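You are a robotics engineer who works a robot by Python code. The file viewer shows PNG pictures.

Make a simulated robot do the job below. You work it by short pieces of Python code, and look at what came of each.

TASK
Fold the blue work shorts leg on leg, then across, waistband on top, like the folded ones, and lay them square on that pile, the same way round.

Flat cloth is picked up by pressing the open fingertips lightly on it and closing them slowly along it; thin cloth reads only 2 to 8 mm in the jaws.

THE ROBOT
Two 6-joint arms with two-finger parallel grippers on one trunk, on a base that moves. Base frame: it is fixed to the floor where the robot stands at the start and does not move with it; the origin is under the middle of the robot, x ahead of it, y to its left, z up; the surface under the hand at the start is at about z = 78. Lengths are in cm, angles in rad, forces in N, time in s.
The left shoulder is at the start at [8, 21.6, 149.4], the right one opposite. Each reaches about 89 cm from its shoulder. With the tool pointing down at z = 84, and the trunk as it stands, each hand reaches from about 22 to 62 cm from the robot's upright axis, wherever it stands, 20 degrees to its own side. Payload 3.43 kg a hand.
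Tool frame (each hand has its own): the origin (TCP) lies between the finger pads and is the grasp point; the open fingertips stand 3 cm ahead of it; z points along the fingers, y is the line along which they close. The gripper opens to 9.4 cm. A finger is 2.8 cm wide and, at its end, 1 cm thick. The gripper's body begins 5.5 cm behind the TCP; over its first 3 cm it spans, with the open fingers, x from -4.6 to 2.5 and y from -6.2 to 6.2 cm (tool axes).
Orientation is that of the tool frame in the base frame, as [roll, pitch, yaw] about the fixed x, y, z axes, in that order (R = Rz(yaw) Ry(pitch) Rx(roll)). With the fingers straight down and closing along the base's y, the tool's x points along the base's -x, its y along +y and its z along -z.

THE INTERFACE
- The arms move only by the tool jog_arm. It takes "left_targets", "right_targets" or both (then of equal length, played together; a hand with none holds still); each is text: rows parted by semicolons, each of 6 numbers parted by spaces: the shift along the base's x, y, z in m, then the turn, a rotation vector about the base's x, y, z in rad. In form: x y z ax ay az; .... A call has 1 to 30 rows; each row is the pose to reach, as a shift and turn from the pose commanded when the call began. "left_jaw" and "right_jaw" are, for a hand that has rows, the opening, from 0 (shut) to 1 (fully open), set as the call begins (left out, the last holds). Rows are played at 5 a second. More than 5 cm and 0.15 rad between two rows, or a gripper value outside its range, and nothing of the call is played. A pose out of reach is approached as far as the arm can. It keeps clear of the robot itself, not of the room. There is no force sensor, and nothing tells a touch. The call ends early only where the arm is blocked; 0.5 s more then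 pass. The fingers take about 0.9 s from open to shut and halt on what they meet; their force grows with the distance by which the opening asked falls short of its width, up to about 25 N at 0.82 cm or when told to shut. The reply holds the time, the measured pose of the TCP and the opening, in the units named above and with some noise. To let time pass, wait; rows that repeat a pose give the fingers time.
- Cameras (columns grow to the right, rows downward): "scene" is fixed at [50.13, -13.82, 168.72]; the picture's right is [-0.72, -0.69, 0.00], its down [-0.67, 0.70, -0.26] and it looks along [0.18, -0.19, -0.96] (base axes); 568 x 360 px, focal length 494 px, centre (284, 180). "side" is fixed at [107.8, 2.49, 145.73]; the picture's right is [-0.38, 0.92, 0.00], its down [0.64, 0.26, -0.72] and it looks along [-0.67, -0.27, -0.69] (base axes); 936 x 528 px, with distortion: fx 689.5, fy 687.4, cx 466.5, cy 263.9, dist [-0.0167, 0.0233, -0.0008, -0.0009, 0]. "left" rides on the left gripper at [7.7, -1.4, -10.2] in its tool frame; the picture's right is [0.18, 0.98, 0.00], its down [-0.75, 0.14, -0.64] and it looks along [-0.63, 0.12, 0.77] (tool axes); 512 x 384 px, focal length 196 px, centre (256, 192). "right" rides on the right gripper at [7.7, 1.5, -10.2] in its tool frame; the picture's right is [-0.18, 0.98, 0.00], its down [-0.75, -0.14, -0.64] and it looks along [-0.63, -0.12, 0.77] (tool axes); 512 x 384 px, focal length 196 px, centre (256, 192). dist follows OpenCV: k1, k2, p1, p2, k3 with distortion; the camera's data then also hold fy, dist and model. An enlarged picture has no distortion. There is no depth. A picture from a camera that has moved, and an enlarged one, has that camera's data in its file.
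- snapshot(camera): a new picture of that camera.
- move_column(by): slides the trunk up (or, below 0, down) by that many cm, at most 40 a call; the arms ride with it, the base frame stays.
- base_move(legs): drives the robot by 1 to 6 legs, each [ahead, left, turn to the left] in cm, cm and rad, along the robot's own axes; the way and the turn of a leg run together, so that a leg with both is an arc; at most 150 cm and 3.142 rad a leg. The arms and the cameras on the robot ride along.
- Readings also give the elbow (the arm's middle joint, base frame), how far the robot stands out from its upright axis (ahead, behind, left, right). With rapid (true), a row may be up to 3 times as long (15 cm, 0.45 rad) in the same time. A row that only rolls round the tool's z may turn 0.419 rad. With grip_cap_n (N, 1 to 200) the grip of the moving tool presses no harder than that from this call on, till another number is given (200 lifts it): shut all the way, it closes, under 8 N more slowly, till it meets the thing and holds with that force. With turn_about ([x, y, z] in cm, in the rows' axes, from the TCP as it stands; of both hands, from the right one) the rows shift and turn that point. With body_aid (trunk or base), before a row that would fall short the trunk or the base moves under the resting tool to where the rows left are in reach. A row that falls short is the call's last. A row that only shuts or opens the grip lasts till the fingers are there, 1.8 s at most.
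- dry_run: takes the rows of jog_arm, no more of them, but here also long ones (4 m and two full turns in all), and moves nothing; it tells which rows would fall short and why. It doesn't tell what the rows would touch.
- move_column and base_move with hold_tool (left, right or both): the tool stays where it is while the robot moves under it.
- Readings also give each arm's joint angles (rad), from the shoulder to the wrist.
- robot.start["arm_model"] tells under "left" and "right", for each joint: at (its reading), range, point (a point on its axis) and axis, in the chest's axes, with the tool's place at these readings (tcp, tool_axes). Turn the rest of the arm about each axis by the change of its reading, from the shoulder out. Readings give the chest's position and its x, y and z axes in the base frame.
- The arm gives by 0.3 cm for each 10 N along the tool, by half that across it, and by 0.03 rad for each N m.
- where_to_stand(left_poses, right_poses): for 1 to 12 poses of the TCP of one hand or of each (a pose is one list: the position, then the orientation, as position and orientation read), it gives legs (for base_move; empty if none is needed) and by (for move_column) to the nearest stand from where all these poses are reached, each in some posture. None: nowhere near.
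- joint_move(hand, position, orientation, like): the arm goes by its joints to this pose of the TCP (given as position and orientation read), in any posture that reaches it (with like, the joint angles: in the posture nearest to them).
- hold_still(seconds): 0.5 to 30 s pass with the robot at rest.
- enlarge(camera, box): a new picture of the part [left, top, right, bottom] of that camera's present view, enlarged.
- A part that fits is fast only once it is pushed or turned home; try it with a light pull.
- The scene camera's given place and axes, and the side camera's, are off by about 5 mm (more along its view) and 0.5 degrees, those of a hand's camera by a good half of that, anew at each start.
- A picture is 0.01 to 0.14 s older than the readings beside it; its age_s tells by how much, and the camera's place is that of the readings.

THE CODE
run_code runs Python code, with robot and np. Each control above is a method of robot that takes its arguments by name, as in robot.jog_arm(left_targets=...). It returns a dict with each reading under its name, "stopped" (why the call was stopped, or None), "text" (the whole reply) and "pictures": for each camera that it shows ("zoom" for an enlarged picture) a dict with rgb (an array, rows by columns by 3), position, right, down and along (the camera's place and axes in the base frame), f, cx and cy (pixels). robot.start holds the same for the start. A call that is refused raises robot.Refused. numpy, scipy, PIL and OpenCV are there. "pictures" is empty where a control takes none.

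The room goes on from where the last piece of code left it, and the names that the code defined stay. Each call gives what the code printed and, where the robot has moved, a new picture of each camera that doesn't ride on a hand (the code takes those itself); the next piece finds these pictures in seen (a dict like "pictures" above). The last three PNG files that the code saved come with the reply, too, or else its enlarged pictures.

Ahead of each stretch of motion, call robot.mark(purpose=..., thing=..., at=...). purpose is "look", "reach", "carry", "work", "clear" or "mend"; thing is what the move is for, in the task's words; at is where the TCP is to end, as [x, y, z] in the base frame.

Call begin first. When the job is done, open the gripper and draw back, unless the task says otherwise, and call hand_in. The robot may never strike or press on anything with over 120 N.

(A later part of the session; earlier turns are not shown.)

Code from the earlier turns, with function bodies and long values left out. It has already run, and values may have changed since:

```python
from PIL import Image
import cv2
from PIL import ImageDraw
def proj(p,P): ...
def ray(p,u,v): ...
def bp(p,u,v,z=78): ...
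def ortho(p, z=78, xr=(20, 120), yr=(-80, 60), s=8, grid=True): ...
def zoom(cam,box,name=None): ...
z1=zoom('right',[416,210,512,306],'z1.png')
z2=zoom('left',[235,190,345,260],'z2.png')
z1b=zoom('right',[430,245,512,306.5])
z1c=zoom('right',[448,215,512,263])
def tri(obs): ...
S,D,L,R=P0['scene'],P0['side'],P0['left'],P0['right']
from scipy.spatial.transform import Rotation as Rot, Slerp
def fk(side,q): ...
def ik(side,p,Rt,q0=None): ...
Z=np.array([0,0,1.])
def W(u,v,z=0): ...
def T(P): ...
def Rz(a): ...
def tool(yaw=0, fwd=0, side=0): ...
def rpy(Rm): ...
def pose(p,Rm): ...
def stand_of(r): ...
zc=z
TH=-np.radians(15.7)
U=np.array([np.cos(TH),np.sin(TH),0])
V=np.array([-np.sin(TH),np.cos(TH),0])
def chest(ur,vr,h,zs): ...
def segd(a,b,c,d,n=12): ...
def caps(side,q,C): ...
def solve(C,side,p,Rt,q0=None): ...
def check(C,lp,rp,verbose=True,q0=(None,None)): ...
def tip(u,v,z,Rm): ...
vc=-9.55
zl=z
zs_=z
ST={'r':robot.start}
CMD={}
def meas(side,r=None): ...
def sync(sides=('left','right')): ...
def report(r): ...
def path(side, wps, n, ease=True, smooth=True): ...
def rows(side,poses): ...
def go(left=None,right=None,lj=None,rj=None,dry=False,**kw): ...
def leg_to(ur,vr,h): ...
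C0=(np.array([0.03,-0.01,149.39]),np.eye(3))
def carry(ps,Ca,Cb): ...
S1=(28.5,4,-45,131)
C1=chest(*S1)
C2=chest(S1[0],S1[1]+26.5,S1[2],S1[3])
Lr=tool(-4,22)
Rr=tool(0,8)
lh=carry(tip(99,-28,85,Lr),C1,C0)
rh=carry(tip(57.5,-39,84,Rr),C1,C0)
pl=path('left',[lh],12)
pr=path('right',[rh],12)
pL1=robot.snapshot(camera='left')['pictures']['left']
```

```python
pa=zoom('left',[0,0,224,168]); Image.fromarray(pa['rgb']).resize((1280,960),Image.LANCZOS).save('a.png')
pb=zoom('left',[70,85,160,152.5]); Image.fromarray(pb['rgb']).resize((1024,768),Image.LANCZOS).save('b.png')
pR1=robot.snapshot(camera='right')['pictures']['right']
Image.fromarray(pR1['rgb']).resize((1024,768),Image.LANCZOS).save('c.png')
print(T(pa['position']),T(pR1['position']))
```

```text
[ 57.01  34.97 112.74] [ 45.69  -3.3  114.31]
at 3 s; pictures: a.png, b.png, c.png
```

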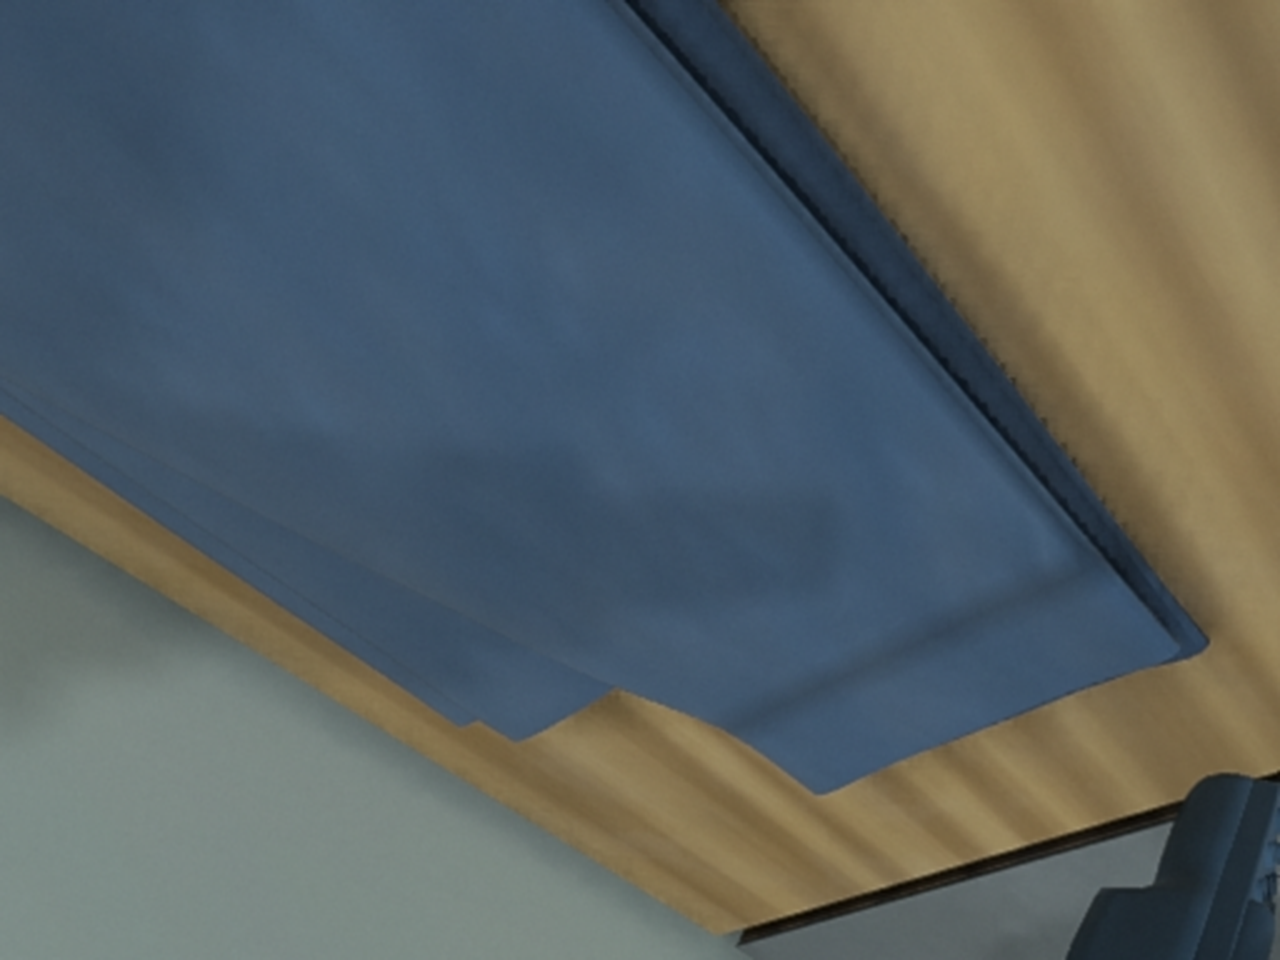

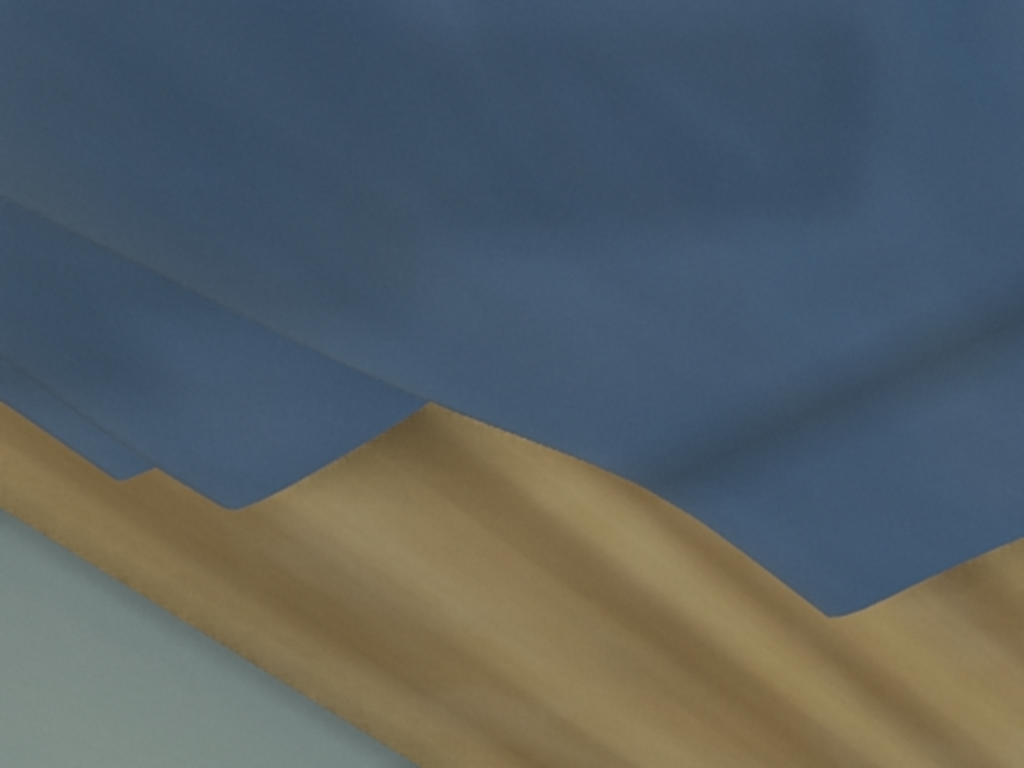

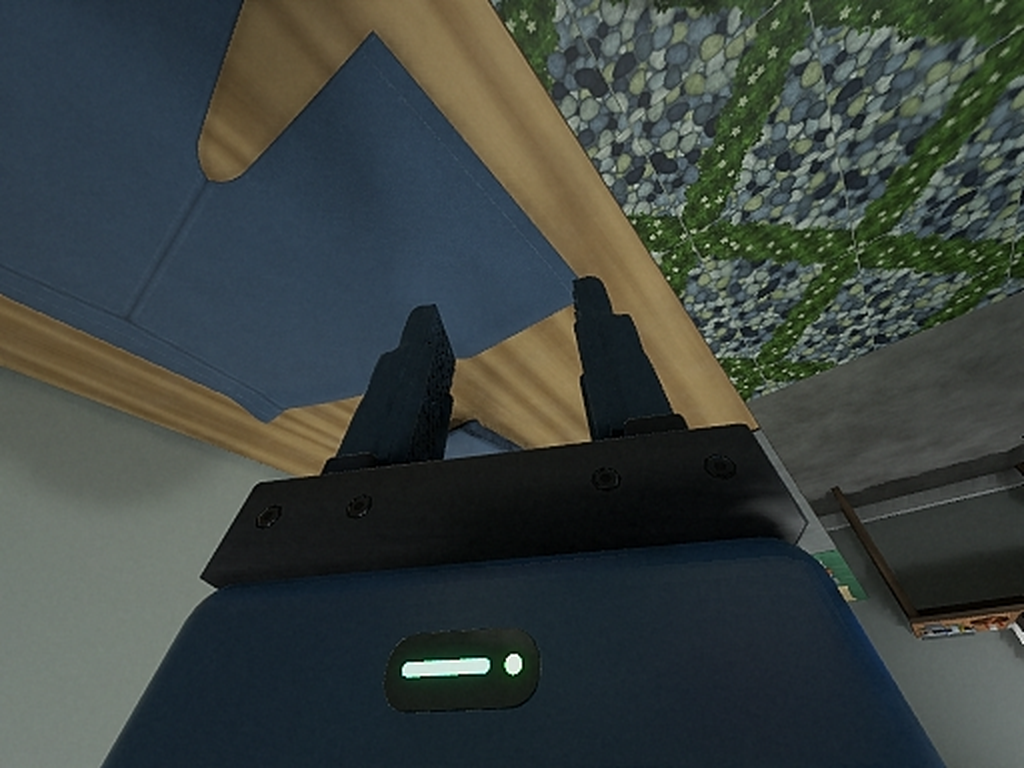

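```python
def TT(o): X,e=tri(o); return T(X),e
print('hem top',TT([(pb,232/2,510/2),(z1b,868/2.5,686/2.5)]))
print('hem low',TT([(pb,120/2,480/2),(z1b,725/2.5,709/2.5)]))
print('table far-left corner',TT([(pa,722/2.5,935/2.5),(z1b,1018/2.5,779/2.5)]))
print('pile near fold corner top',TT([(z1c,1135/2.5,437/2.5),(z2,84,166),(S,174/3,743/3)]))
print('pile near fold corner low',TT([(z1c,1188/2.5,270/2.5),(z2,113,139),(S,178/3,775/3)]))
for zz in [79,80,81,82]:
    print(zz,'waist near top',T(bp(pa,1180/2.5,652/2.5,zz)),'low',T(bp(pa,1210/2.5,643/2.5,zz)),'waist far',T(bp(pa,820/2.5,795/2.5,zz)),'near edge',T(bp(pa,625/2.5,0,zz)))
for zz in [80,81,82,83]:
    print(zz,'fold far corner',T(bp(z1,186,311,zz)),'fold near',T(bp(z1,470,99,zz)))
```

```text
hem top (array([107.87,  49.08,  80.62]), [0.45, 0.45])
hem low (array([109.85,  47.86,  80.28]), [0.45, 0.45])
table far-left corner (array([116.92,  63.5 ,  78.14]), [0.31, 0.31])
pile near fold corner top (array([81.58, 29.56, 80.5 ]), [0.6, 0.23, 0.81])
pile near fold corner low (array([80.26, 30.75, 78.87]), [0.52, 0.34, 0.84])
79 waist near top [80.53 56.19 79.  ] low [79.22 56.25 79.  ] waist far [100.95  56.98  79.  ] near edge [81.71 36.01 79.  ]
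80 waist near top [79.84 55.56 80.  ] low [78.56 55.62 80.  ] waist far [99.64 56.32 80.  ] near edge [80.98 35.98 80.  ]
81 waist near top [79.14 54.93 81.  ] low [77.9  54.99 81.  ] waist far [98.34 55.67 81.  ] near edge [80.25 35.95 81.  ]
82 waist near top [78.44 54.31 82.  ] low [77.24 54.36 82.  ] waist far [97.04 55.02 82.  ] near edge [79.52 35.91 82.  ]
80 fold far corner [108.89  30.88  80.  ] fold near [80.93 29.39 80.  ]
81 fold far corner [106.83  28.72  81.  ] fold near [79.82 27.28 81.  ]
82 fold far corner [104.77  26.56  82.  ] fold near [78.71 25.17 82.  ]
83 fold far corner [102.71  24.4   83.  ] fold near [77.6  23.06 83.  ]
at 3 s; pictures: none, as the robot has not moved
```

```python
pS0=seen['scene']; pD0=seen['side']
lg=leg_to(*S1[:3]); print(lg)
r=robot.base_move(legs=[lg]); ST['r']=r; sync(); report(r); print(r['text'])
```

```text
[27.820901426197842, 11.635378310159634, -1.059414855960558]
t 6.5 stopped None
 left: tip [ 99.06 -27.74 103.44] gap 5.04 dcmd [0. 0. 0.] ang 0.0 q [0.0, 0.688, 0.0, 1.045, -0.248, -1.44, 0.71]
 right: tip [ 57.58 -38.81 102.45] gap 5.02 dcmd [0. 0. 0.] ang 0.0 q [-0.225, 0.222, 0.0, 1.81, 0.082, -1.913, -0.529]
 base [28.33  3.88] h -44.9 chest [ 28.5    4.18 149.39]
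t: 6.5
left_position: [86.8, -53.12, 106.22]
left_orientation: [-3.138, 0.384, 2.798]
left_finger_gap: 5.04
left_joint angles: [0.0, 0.688, 0.0, 1.045, -0.248, -1.44, 0.71]
left_elbow: [64.0, -22.7, 123.7]
right_position: [44.52, -52.83, 105.42]
right_orientation: [3.14, 0.141, 2.869]
right_finger_gap: 5.02
right_joint angles: [-0.225, 0.222, 0.0, 1.81, 0.082, -1.913, -0.529]
right_elbow: [21.5, -29.9, 114.9]
trunk travel left (down, up): [-82.6, 1.4]
robot x, y, heading: [28.32, -3.93, -1.058]
stands out: [76.0, 40.0, 35.0, 37.0]
chest position: [28.57, -3.69, 149.39]
chest axes: [[0.4905, -0.8714, 0.0007], [0.8714, 0.4905, -0.0002], [-0.0002, 0.0007, 1.0]]
at 7 s; pictures: scene, side
```

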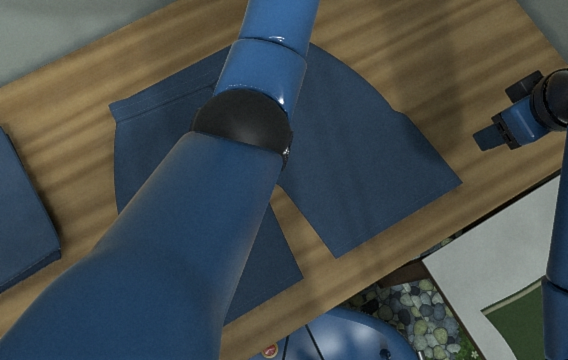

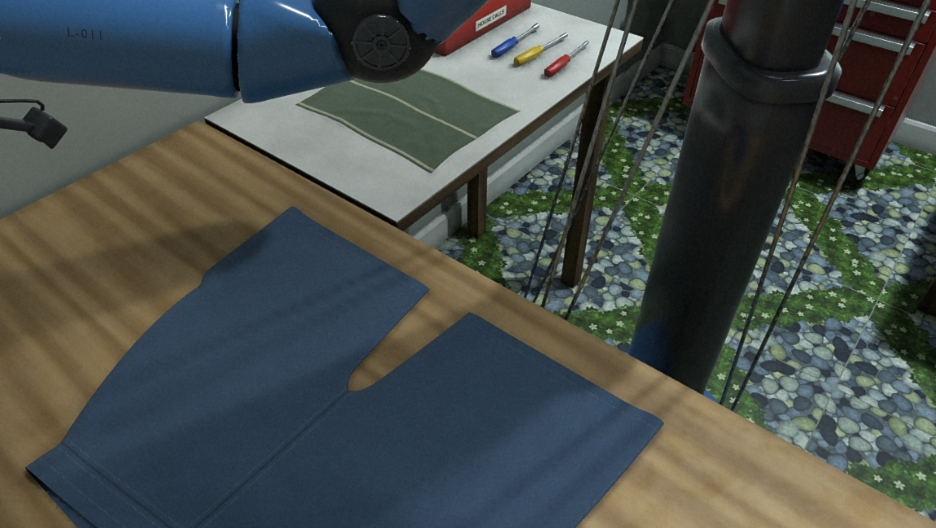

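```python
def snap(c): return robot.snapshot(camera=c)['pictures'][c]
hiL=snap('left'); hiR=snap('right')
hiLz=zoom('left',[128,0,384,192]); hiRz=zoom('right',[128,0,384,192])
r=robot.move_column(by=-18.4); ST['r']=r; sync(); report(r)
loL=snap('left'); loR=snap('right')
loLz=zoom('left',[128,40,384,232]); loRz=zoom('right',[128,40,384,232])
def tortho(p,z=78,ur=(40,120),vr=(-50,60),s=10,grid=5):
    us=ur[1]-(np.arange(int((ur[1]-ur[0])*s))+.5)/s; vs=vr[1]-(np.arange(int((vr[1]-vr[0])*s))+.5)/s
    A,B=np.meshgrid(us,vs,indexing='ij')
    P=A[...,None]*U+B[...,None]*V+z*Z
    uv=proj(p,P).astype(np.float32)
    I=Image.fromarray(cv2.remap(np.ascontiguousarray(p['rgb']),uv[...,0]-.5,uv[...,1]-.5,cv2.INTER_CUBIC))
    if grid:
        d=ImageDraw.Draw(I,'RGBA')
        for x in range(int(np.ceil(ur[0]/grid))*grid,int(ur[1])+1,grid):
            d.line([(0,(ur[1]-x)*s),(I.width,(ur[1]-x)*s)],fill=(255,255,0,50)); d.text((2,(ur[1]-x)*s),f"u{x}",fill=(255,255,0,255))
        for y in range(int(np.ceil(vr[0]/grid))*grid,int(vr[1])+1,grid):
            d.line([((vr[1]-y)*s,0),((vr[1]-y)*s,I.height)],fill=(255,255,0,50)); d.text(((vr[1]-y)*s+2,2),f"v{y}",fill=(255,255,0,255))
    return I
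def hcat(*ims):
    ims=[Image.fromarray(i) if isinstance(i,np.ndarray) else i for i in ims]
    I=Image.new('RGB',(sum(i.width for i in ims),max(i.height for i in ims))); x=0
    for i in ims: I.paste(i,(x,0)); x+=i.width
    return I
def big(p,k=2): 
    I=Image.fromarray(p['rgb']); return I.resize((int(I.width*k),int(I.height*k)),Image.LANCZOS)
hcat(big(loL,1.5),big(loR,1.5)).save('a.png')
hcat(tortho(hiL,78.3,(85,115),(-42,-14),22),tortho(loL,78.3,(85,115),(-42,-14),22)).save('b.png')
hcat(tortho(hiR,78.3,(44,74),(-54,-26),22),tortho(loR,78.3,(44,74),(-54,-26),22)).save('c.png')
```

```text
t 9.4 stopped None
 left: tip [ 99.12 -27.84  85.04] gap 5.04 dcmd [0. 0. 0.] ang 0.0 q [-0.002, 0.688, 0.0, 1.042, -0.248, -1.438, 0.712]
 right: tip [ 57.65 -38.92  84.09] gap 5.02 dcmd [0. 0. 0.] ang 0.0 q [-0.223, 0.223, 0.0, 1.81, 0.082, -1.911, -0.529]
 base [28.34  3.87] h -44.9 chest [ 28.55   4.09 131.06]
at 9 s; pictures: scene, side, a.png, b.png, c.png
```

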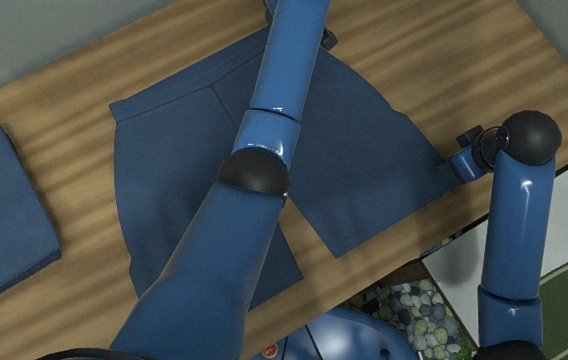

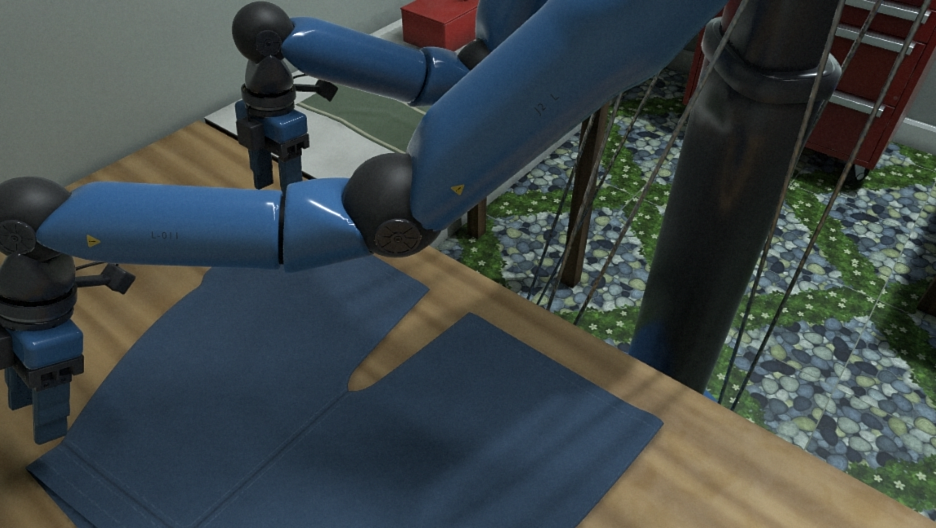

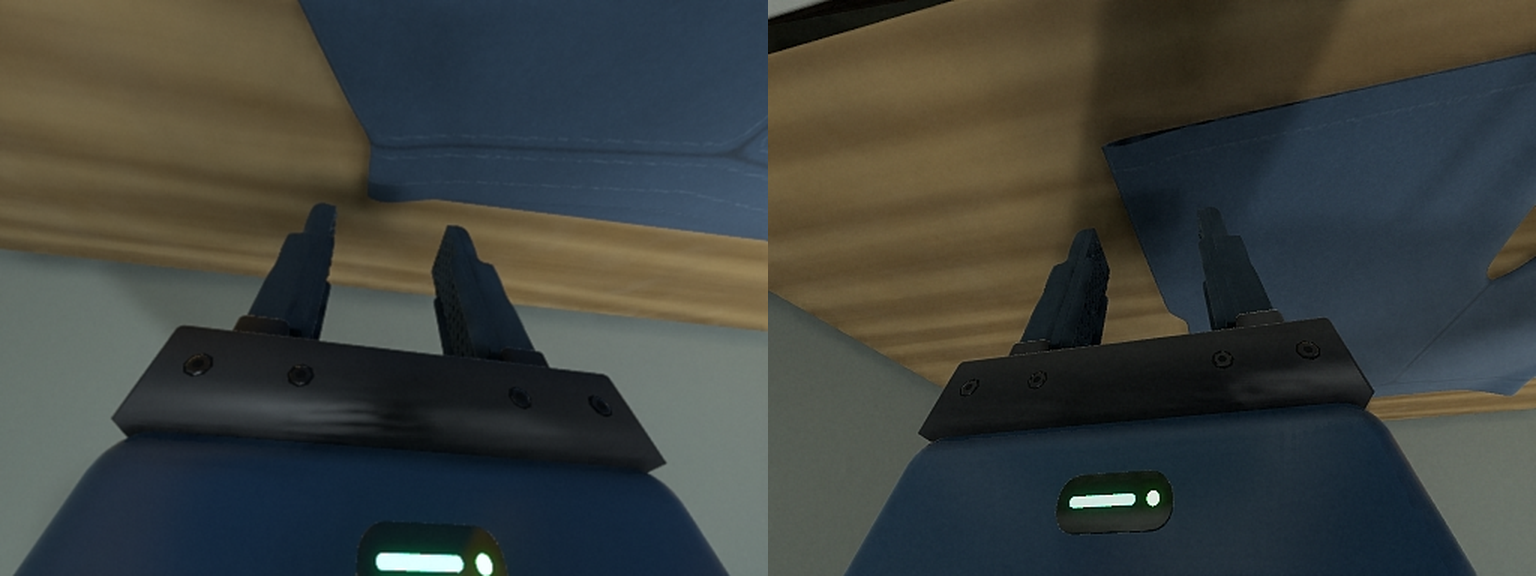

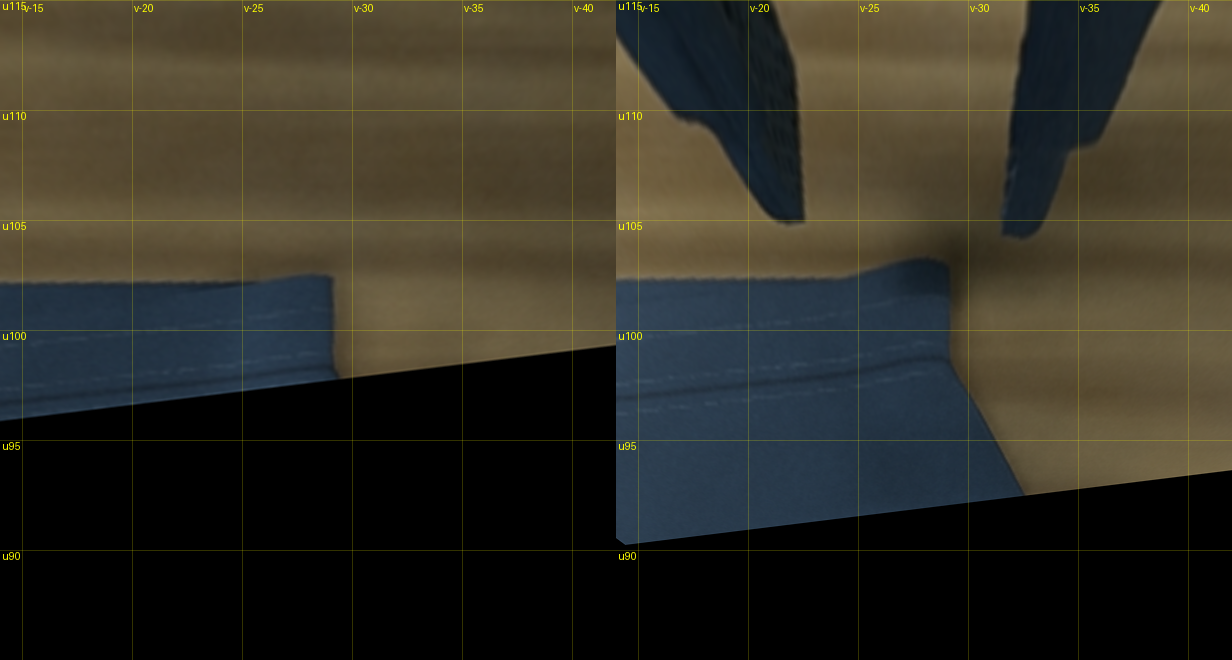

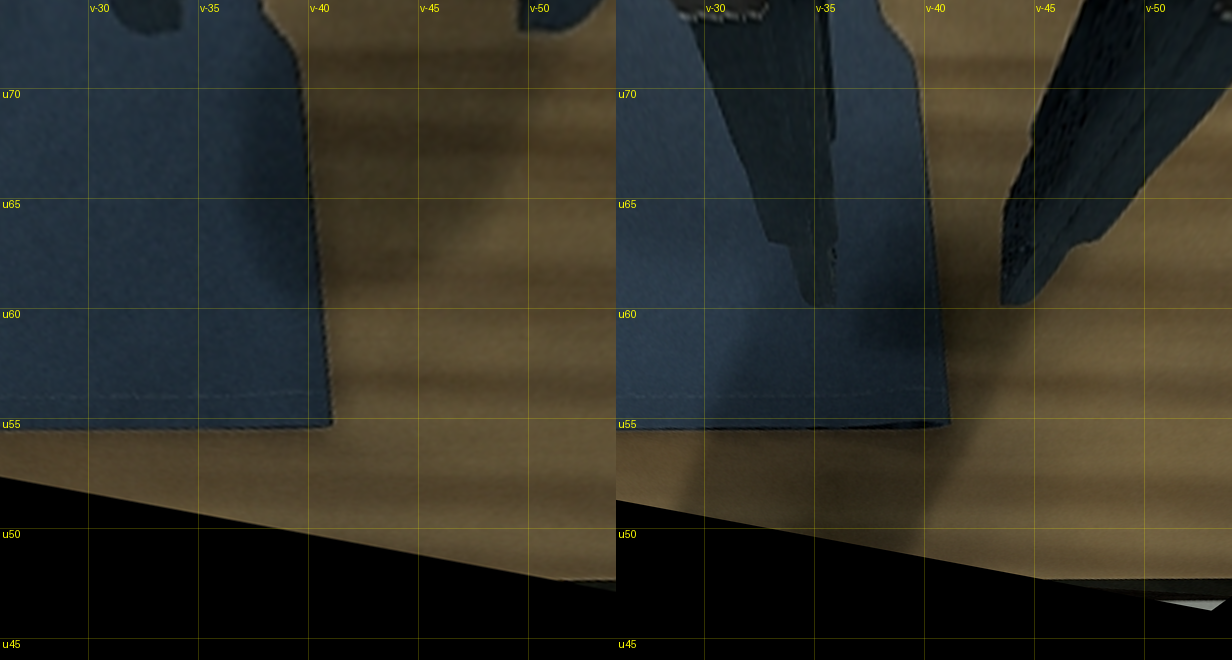

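```python
from scipy.ndimage import gaussian_filter
def sweep(pa,pb,ur,vr,zs,s=6,sig=(1.0,8)):
    out=[]
    for zz in zs:
        A=np.array(tortho(pa,zz,ur,vr,s,0)).astype(float).mean(2); B=np.array(tortho(pb,zz,ur,vr,s,0)).astype(float).mean(2)
        m=(A>3)&(B>3); m=cv2.erode(m.astype(np.uint8),np.ones((25,25),np.uint8))>0
        A=np.log(A+5);B=np.log(B+5)
        A=gaussian_filter(A,sig[0])-gaussian_filter(A,sig[1]); B=gaussian_filter(B,sig[0])-gaussian_filter(B,sig[1])
        out.append(np.corrcoef(A[m],B[m])[0,1])
    out=np.array(out); return zs[out.argmax()].round(2),out.max().round(3)
zs=np.arange(77,79.6,0.05)
print('R wood',sweep(hiR,loR,(52,72),(-70,-54),zs))
print('R crotch',sweep(hiR,loR,(56,78),(-22,-4),zs))
print('R notch/hem',sweep(hiR,loR,(50,58),(-36,-10),zs))
print('L wood',sweep(hiL,loL,(100,116),(-62,-42),zs))
print('L waist',sweep(hiL,loL,(96,108),(-18,4),zs))
print('R wood vs start',sweep(R,loR,(50,64),(-66,-52),zs))
# fingertips in the hand pictures against the model
for s,p in [('left',loL),('right',loR)]:
    P,Rm=meas(s); g=ST['r'][s+'_finger_gap']/2
    zz=zoom(s,[192,120,336,228]); I=big(zz,2); d=ImageDraw.Draw(I)
    for sy in (-1,1):
        for sx in (-1.4,-1,1,1.4):
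            for th in (0,1):
                a=proj(zz,P+Rm@np.array([sx,sy*(g+th),3]))*2; d.ellipse([a[0]-2,a[1]-2,a[0]+2,a[1]+2],fill='red')
    I.save(s+'.png')
```

```text
R wood (np.float64(77.7), np.float64(0.827))
R crotch (np.float64(77.0), np.float64(0.223))
R notch/hem (np.float64(77.0), np.float64(0.712))
L wood (np.float64(78.5), np.float64(0.972))
L waist (np.float64(78.55), np.float64(0.935))
R wood vs start (np.float64(77.7), np.float64(0.962))
at 9 s; pictures: left.png, right.png
```

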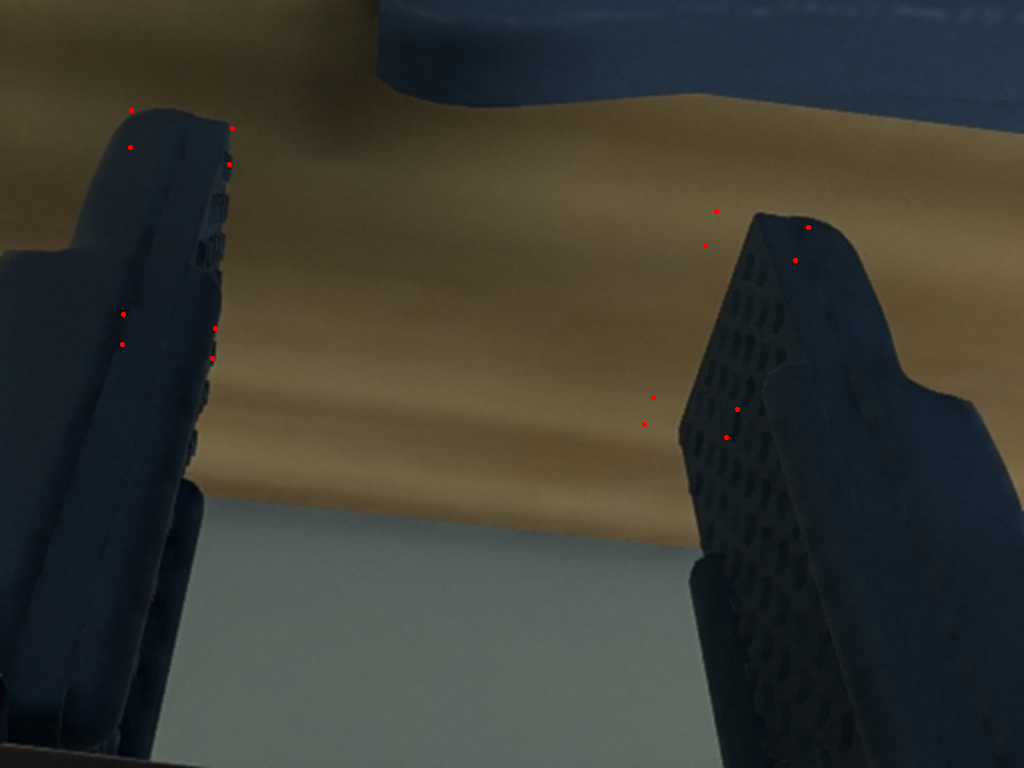

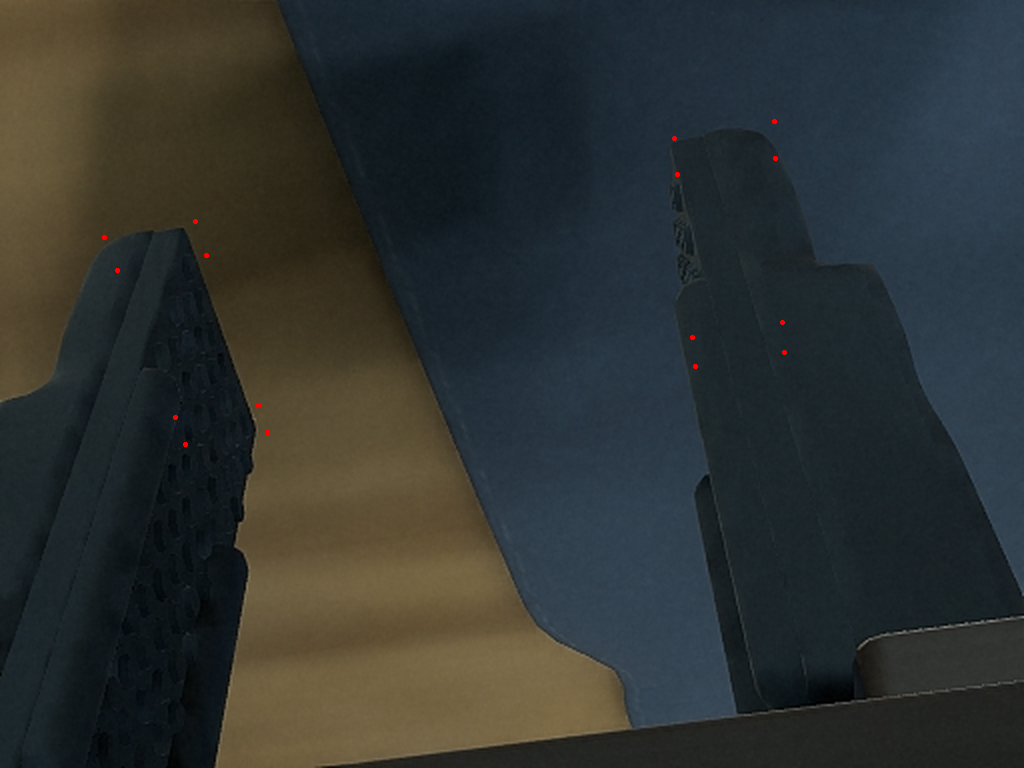

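```python
def low(u,v,z,Rm):
    # pose whose lowest fingertip corner is at height z; (u,v) is the middle of the tips
    return tip(u,v,z+1.4*abs(Rm[2,0]),Rm)
gl=low(100.6,-28.2,77.9,Lr); gr=low(57.3,-39.9,77.9,Rr)
pl=path('left',[low(100.4,-28.2,81,Lr),gl],8); pr=path('right',[low(57.3,-39.9,80.5,Rr),gr],8)
go(pl,pr,dry=True)
r=go(pl,pr)
a=zoom('left',[176,100,352,232]); b=zoom('right',[176,100,352,232]); hcat(big(a,1.5),big(b,1.5)).save('a.png')
```

```text
every row is in reach
t 11.4 stopped None
 left: tip [100.61 -28.14  78.84] gap 5.04 dcmd [0.01 0.06 0.41] ang 0.2 q [0.012, 0.777, 0.0, 0.681, -0.269, -1.169, 0.771]
 right: tip [ 57.28 -39.83  78.35] gap 5.02 dcmd [-0.01  0.06  0.25] ang 0.3 q [-0.199, 0.188, 0.0, 1.667, 0.084, -1.738, -0.567]
 base [28.34  3.87] h -44.9 chest [ 28.44   4.16 131.08]
at 11 s; pictures: scene, side, a.png
```

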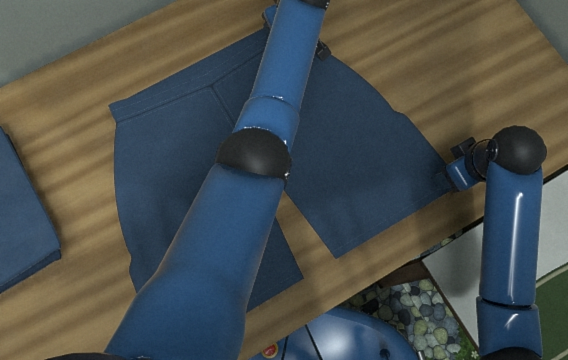

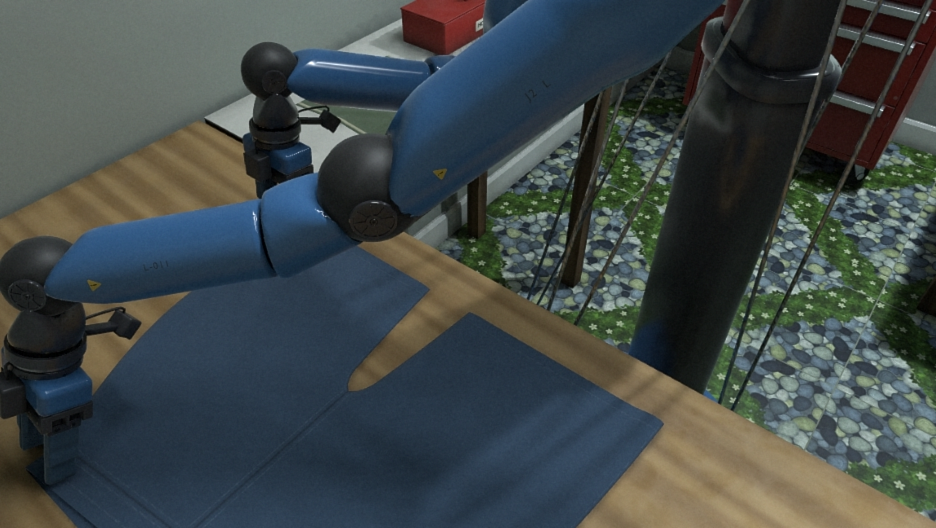

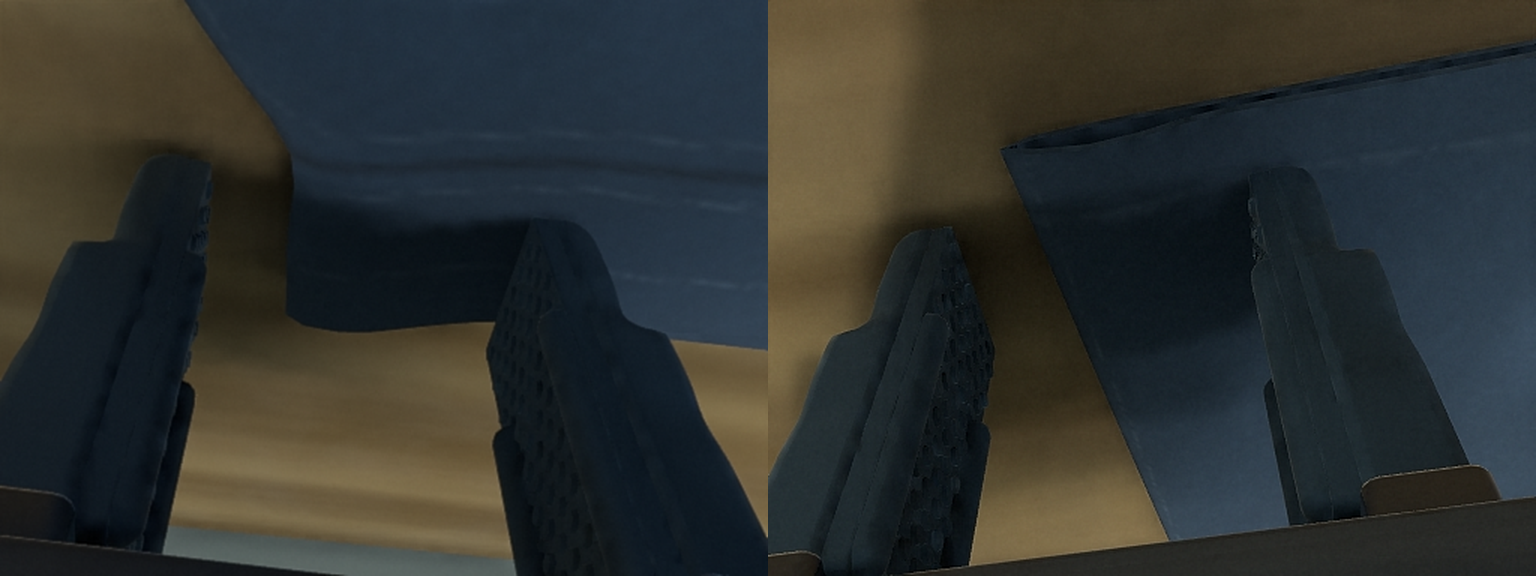

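```python
def shift(side,d,n):
    p,Rm=CMD[side]; return [(p+np.array(d)*(i+1)/n,Rm) for i in range(n)]
def views(name='a.png',box=[176,100,352,232]):
    a=zoom('left',box); b=zoom('right',box); hcat(big(a,1.5),big(b,1.5)).save(name); return a,b
g0=5.0
for i,g in enumerate([3.8,2.6,1.4]):
    d=V*(g0-g)/2; g0=g
    r=go(shift('left',d+Z*(0.1 if i==0 else 0),2),shift('right',d,2),lj=g,rj=g)
    if i==1: views('a.png')
views('b.png')
```

```text
t 12.1 stopped None
 left: tip [100.6  -27.74  78.84] gap 3.83 dcmd [-0.04 -0.15  0.31] ang 0.3 q [0.017, 0.761, 0.0, 0.71, -0.265, -1.187, 0.759]
 right: tip [ 57.28 -39.36  78.36] gap 3.76 dcmd [-0.05 -0.05  0.26] ang 0.2 q [-0.211, 0.18, 0.0, 1.681, 0.08, -1.74, -0.553]
 base [28.33  3.86] h -44.9 chest [ 28.48   4.09 131.06]
t 13.0 stopped None
 left: tip [100.57 -26.96  78.86] gap 2.62 dcmd [-0.02  0.07  0.33] ang 0.5 q [0.026, 0.724, 0.0, 0.778, -0.257, -1.206, 0.74]
 right: tip [ 57.3  -38.66  78.35] gap 2.57 dcmd [0.   0.02 0.25] ang 0.4 q [-0.222, 0.175, 0.0, 1.686, 0.082, -1.747, -0.543]
 base [28.34  3.87] h -44.9 chest [ 28.47   4.17 131.06]
t 14.0 stopped None
 left: tip [100.58 -26.46  78.86] gap 1.45 dcmd [-0.04 -0.04  0.33] ang 0.3 q [0.033, 0.709, 0.0, 0.808, -0.255, -1.218, 0.735]
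 right: tip [ 57.32 -38.03  78.37] gap 1.41 dcmd [0.02 0.06 0.27] ang 0.4 q [-0.237, 0.162, 0.0, 1.703, 0.08, -1.745, -0.529]
 base [28.33  3.87] h -44.9 chest [ 28.44   4.13 131.06]
at 14 s; pictures: scene, side, a.png, b.png
```

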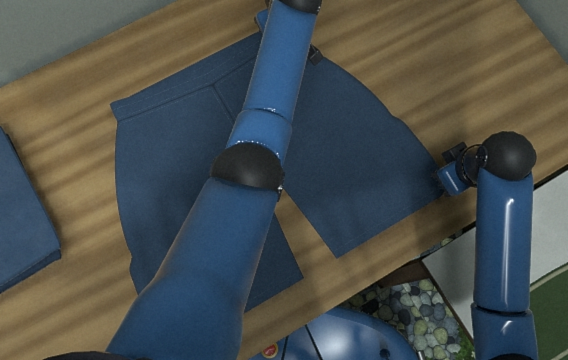

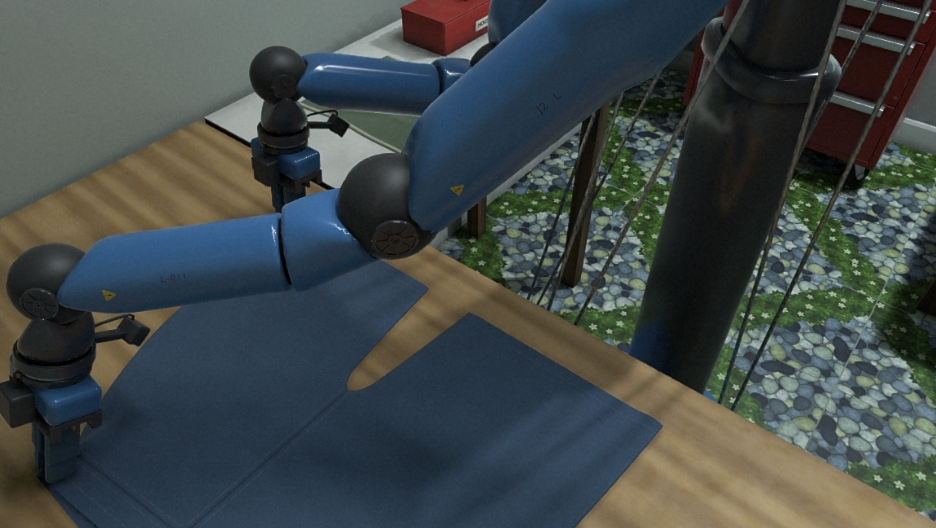

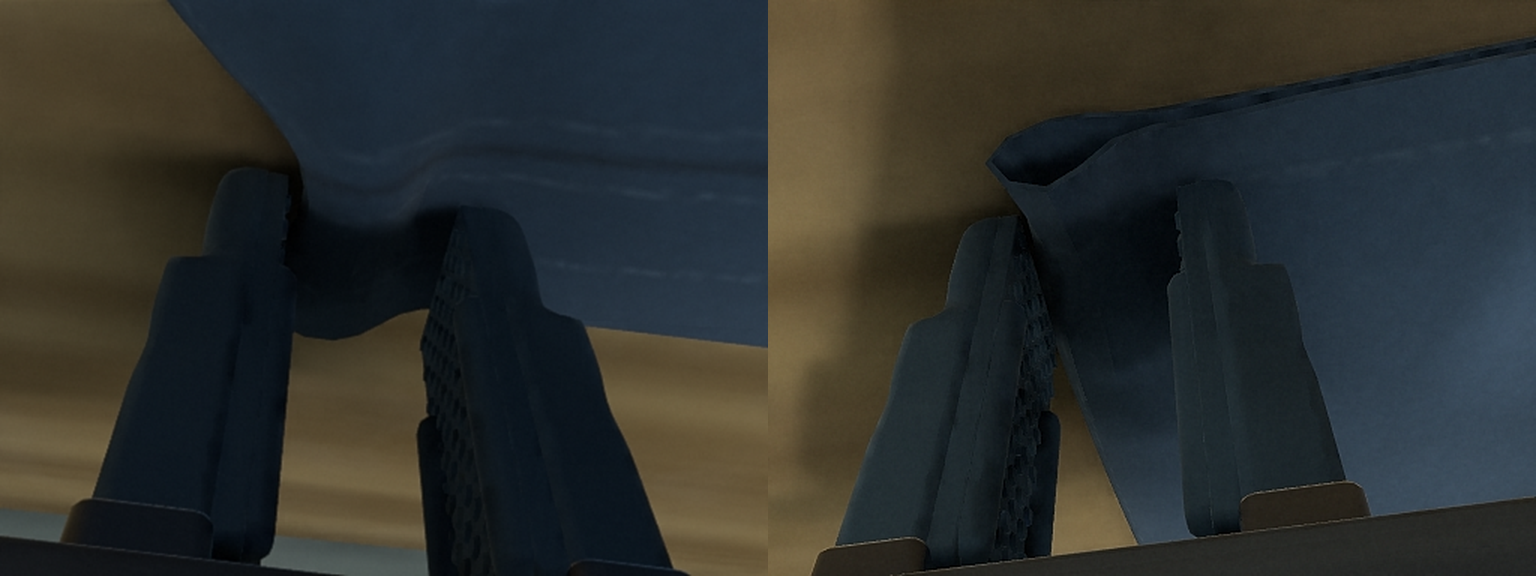

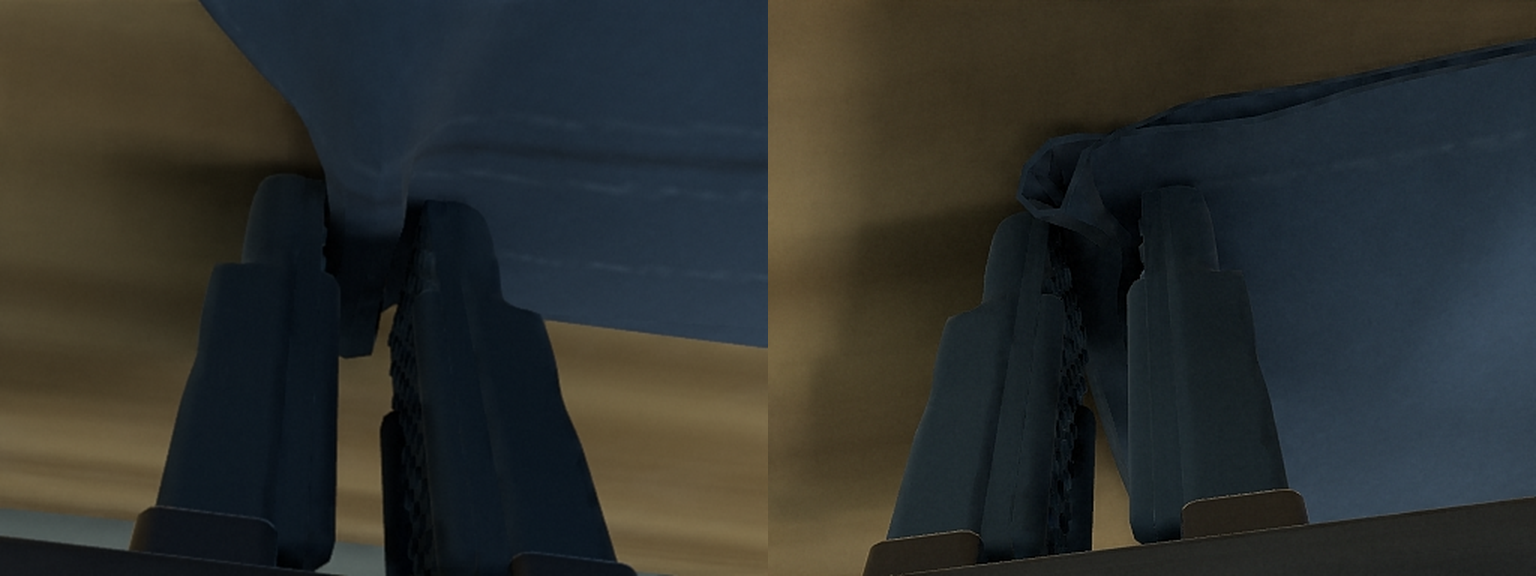

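```python
r=go(shift('left',V*0.4,3),shift('right',V*0.4,3),lj=0,rj=0)
views('a.png')
Rr2=tool(0,25)
pl=path('left',[tip(100.5,-25.3,81.5,Lr),tip(100.4,vc-13.2,86.2,tool(-2,22))],12)
pr=path('right',[tip(57.3,-35.5,82.5,tool(0,11)),tip(57.4,-30,89.5,tool(0,19)),tip(57.5,vc-13.2,94.5,Rr2)],12)
d=go(pl,pr,dry=True)
if 'every row' in d['text'] and min(r['left_finger_gap'],r['right_finger_gap'])>0.1:
    robot.mark(purpose="work",thing="blue work shorts: fold leg on leg",at=[float(x) for x in W(100.4,6.5,83)])
    r=go(pl,pr); views('b.png',[96,20,416,260])
```

```text
t 14.9 stopped None
 left: tip [100.61 -26.13  78.89] gap 0.84 dcmd [-0.02 -0.11  0.36] ang 0.4 q [0.038, 0.696, 0.0, 0.833, -0.248, -1.227, 0.724]
 right: tip [ 57.32 -37.76  78.38] gap 0.55 dcmd [-0.01 -0.04  0.28] ang 0.5 q [-0.248, 0.155, 0.0, 1.712, 0.068, -1.742, -0.52]
 base [28.34  3.86] h -44.9 chest [ 28.46   4.11 131.06]
every row is in reach
t 17.7 stopped None
 left: tip [100.37 -22.62  86.21] gap 0.79 dcmd [0.01 0.14 0.01] ang 0.3 q [0.077, 0.609, 0.0, 1.222, -0.234, -1.524, 0.641]
 right: tip [ 57.45 -22.61  94.39] gap 0.26 dcmd [-0.01  0.16 -0.11] ang 0.3 q [-0.586, 0.03, 0.0, 2.363, 0.086, -1.963, -0.145]
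 base [28.33  3.87] h -44.9 chest [ 28.57   4.09 131.06]
at 18 s; pictures: scene, side, a.png, b.png
```

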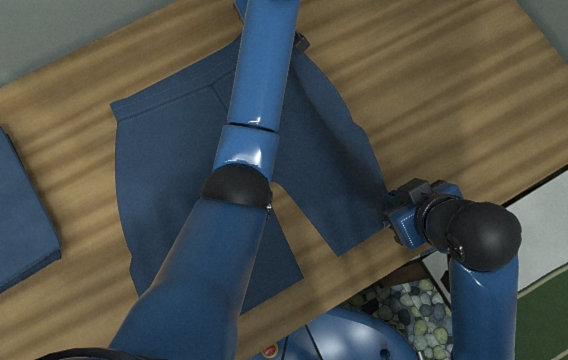

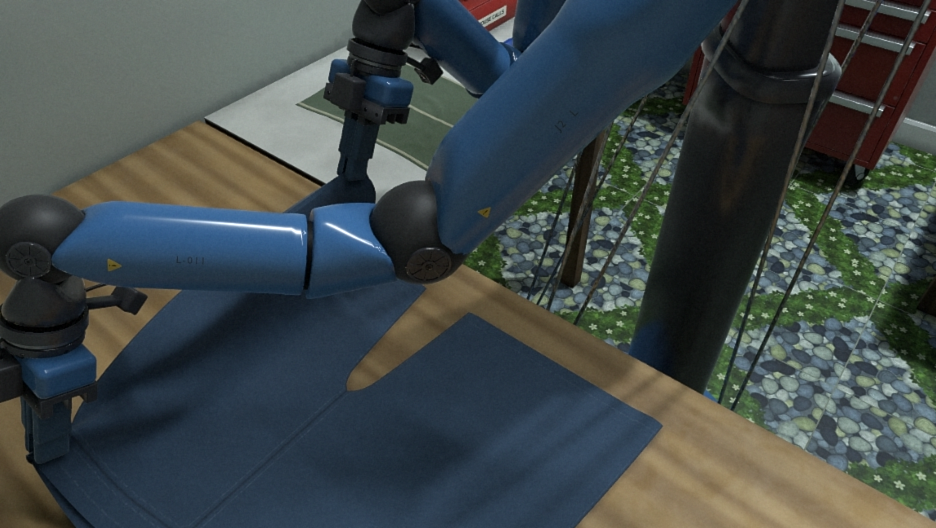

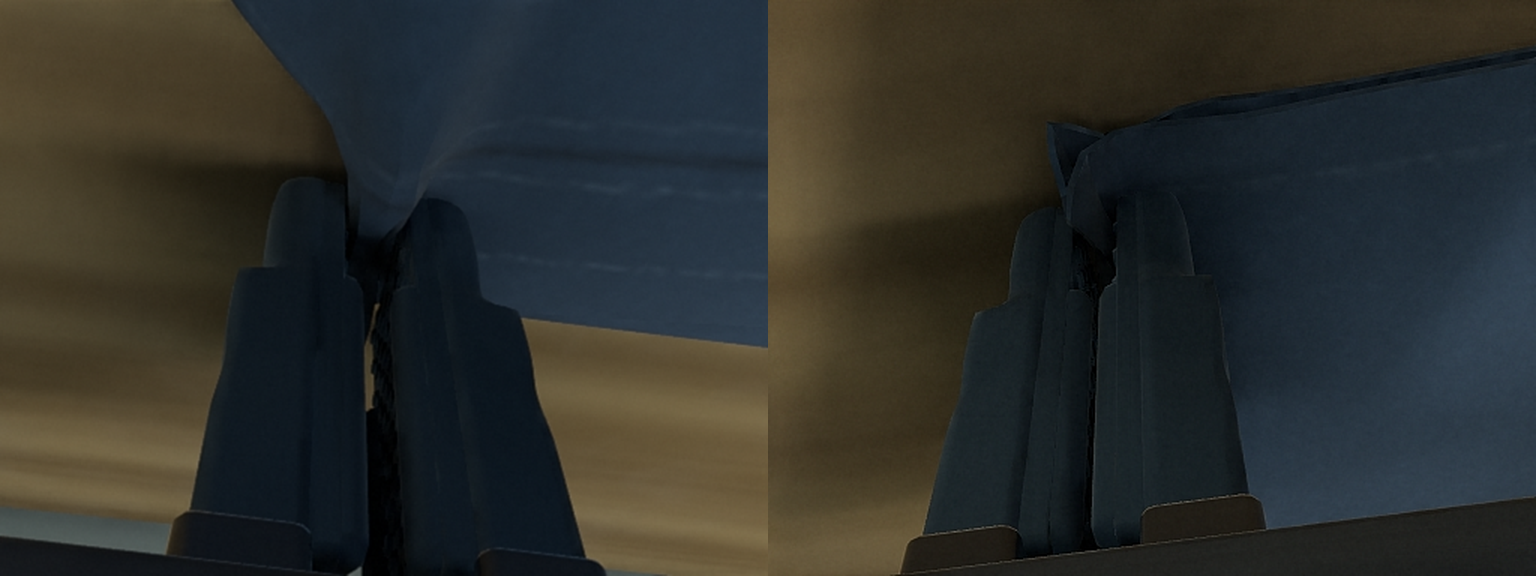

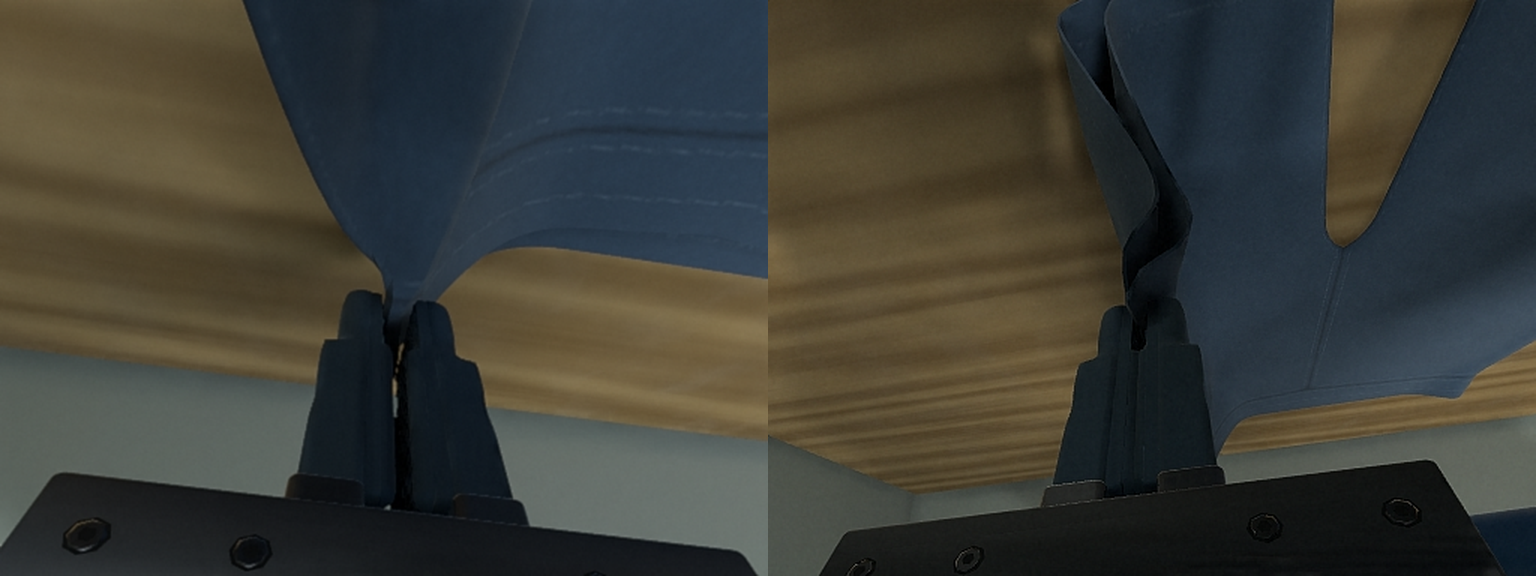

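```python
c=T(ST['r']['chest position'])
Rc=np.array(ST['r']['chest axes']).T; hh=np.arctan2(Rc[1,0],Rc[0,0])
d=Rz(-hh)@(V*26.0)
r=robot.base_move(legs=[[float(d[0]),float(d[1]),0.0]]); ST['r']=r; sync(); report(r)
a=snap('left'); b=snap('right'); hcat(big(a,1.5),big(b,1.5)).save('a.png')
```

```text
t 21.3 stopped None
 left: tip [100.32   3.04  86.13] gap 0.79 dcmd [0. 0. 0.] ang 0.0 q [0.075, 0.613, 0.0, 1.213, -0.236, -1.524, 0.651]
 right: tip [57.4   3.16 94.41] gap 0.26 dcmd [0. 0. 0.] ang 0.0 q [-0.585, 0.031, 0.0, 2.363, 0.087, -1.965, -0.147]
 base [29.04 29.74] h -45.0 chest [ 28.57  29.98 131.06]
at 22 s; pictures: scene, side, a.png
```

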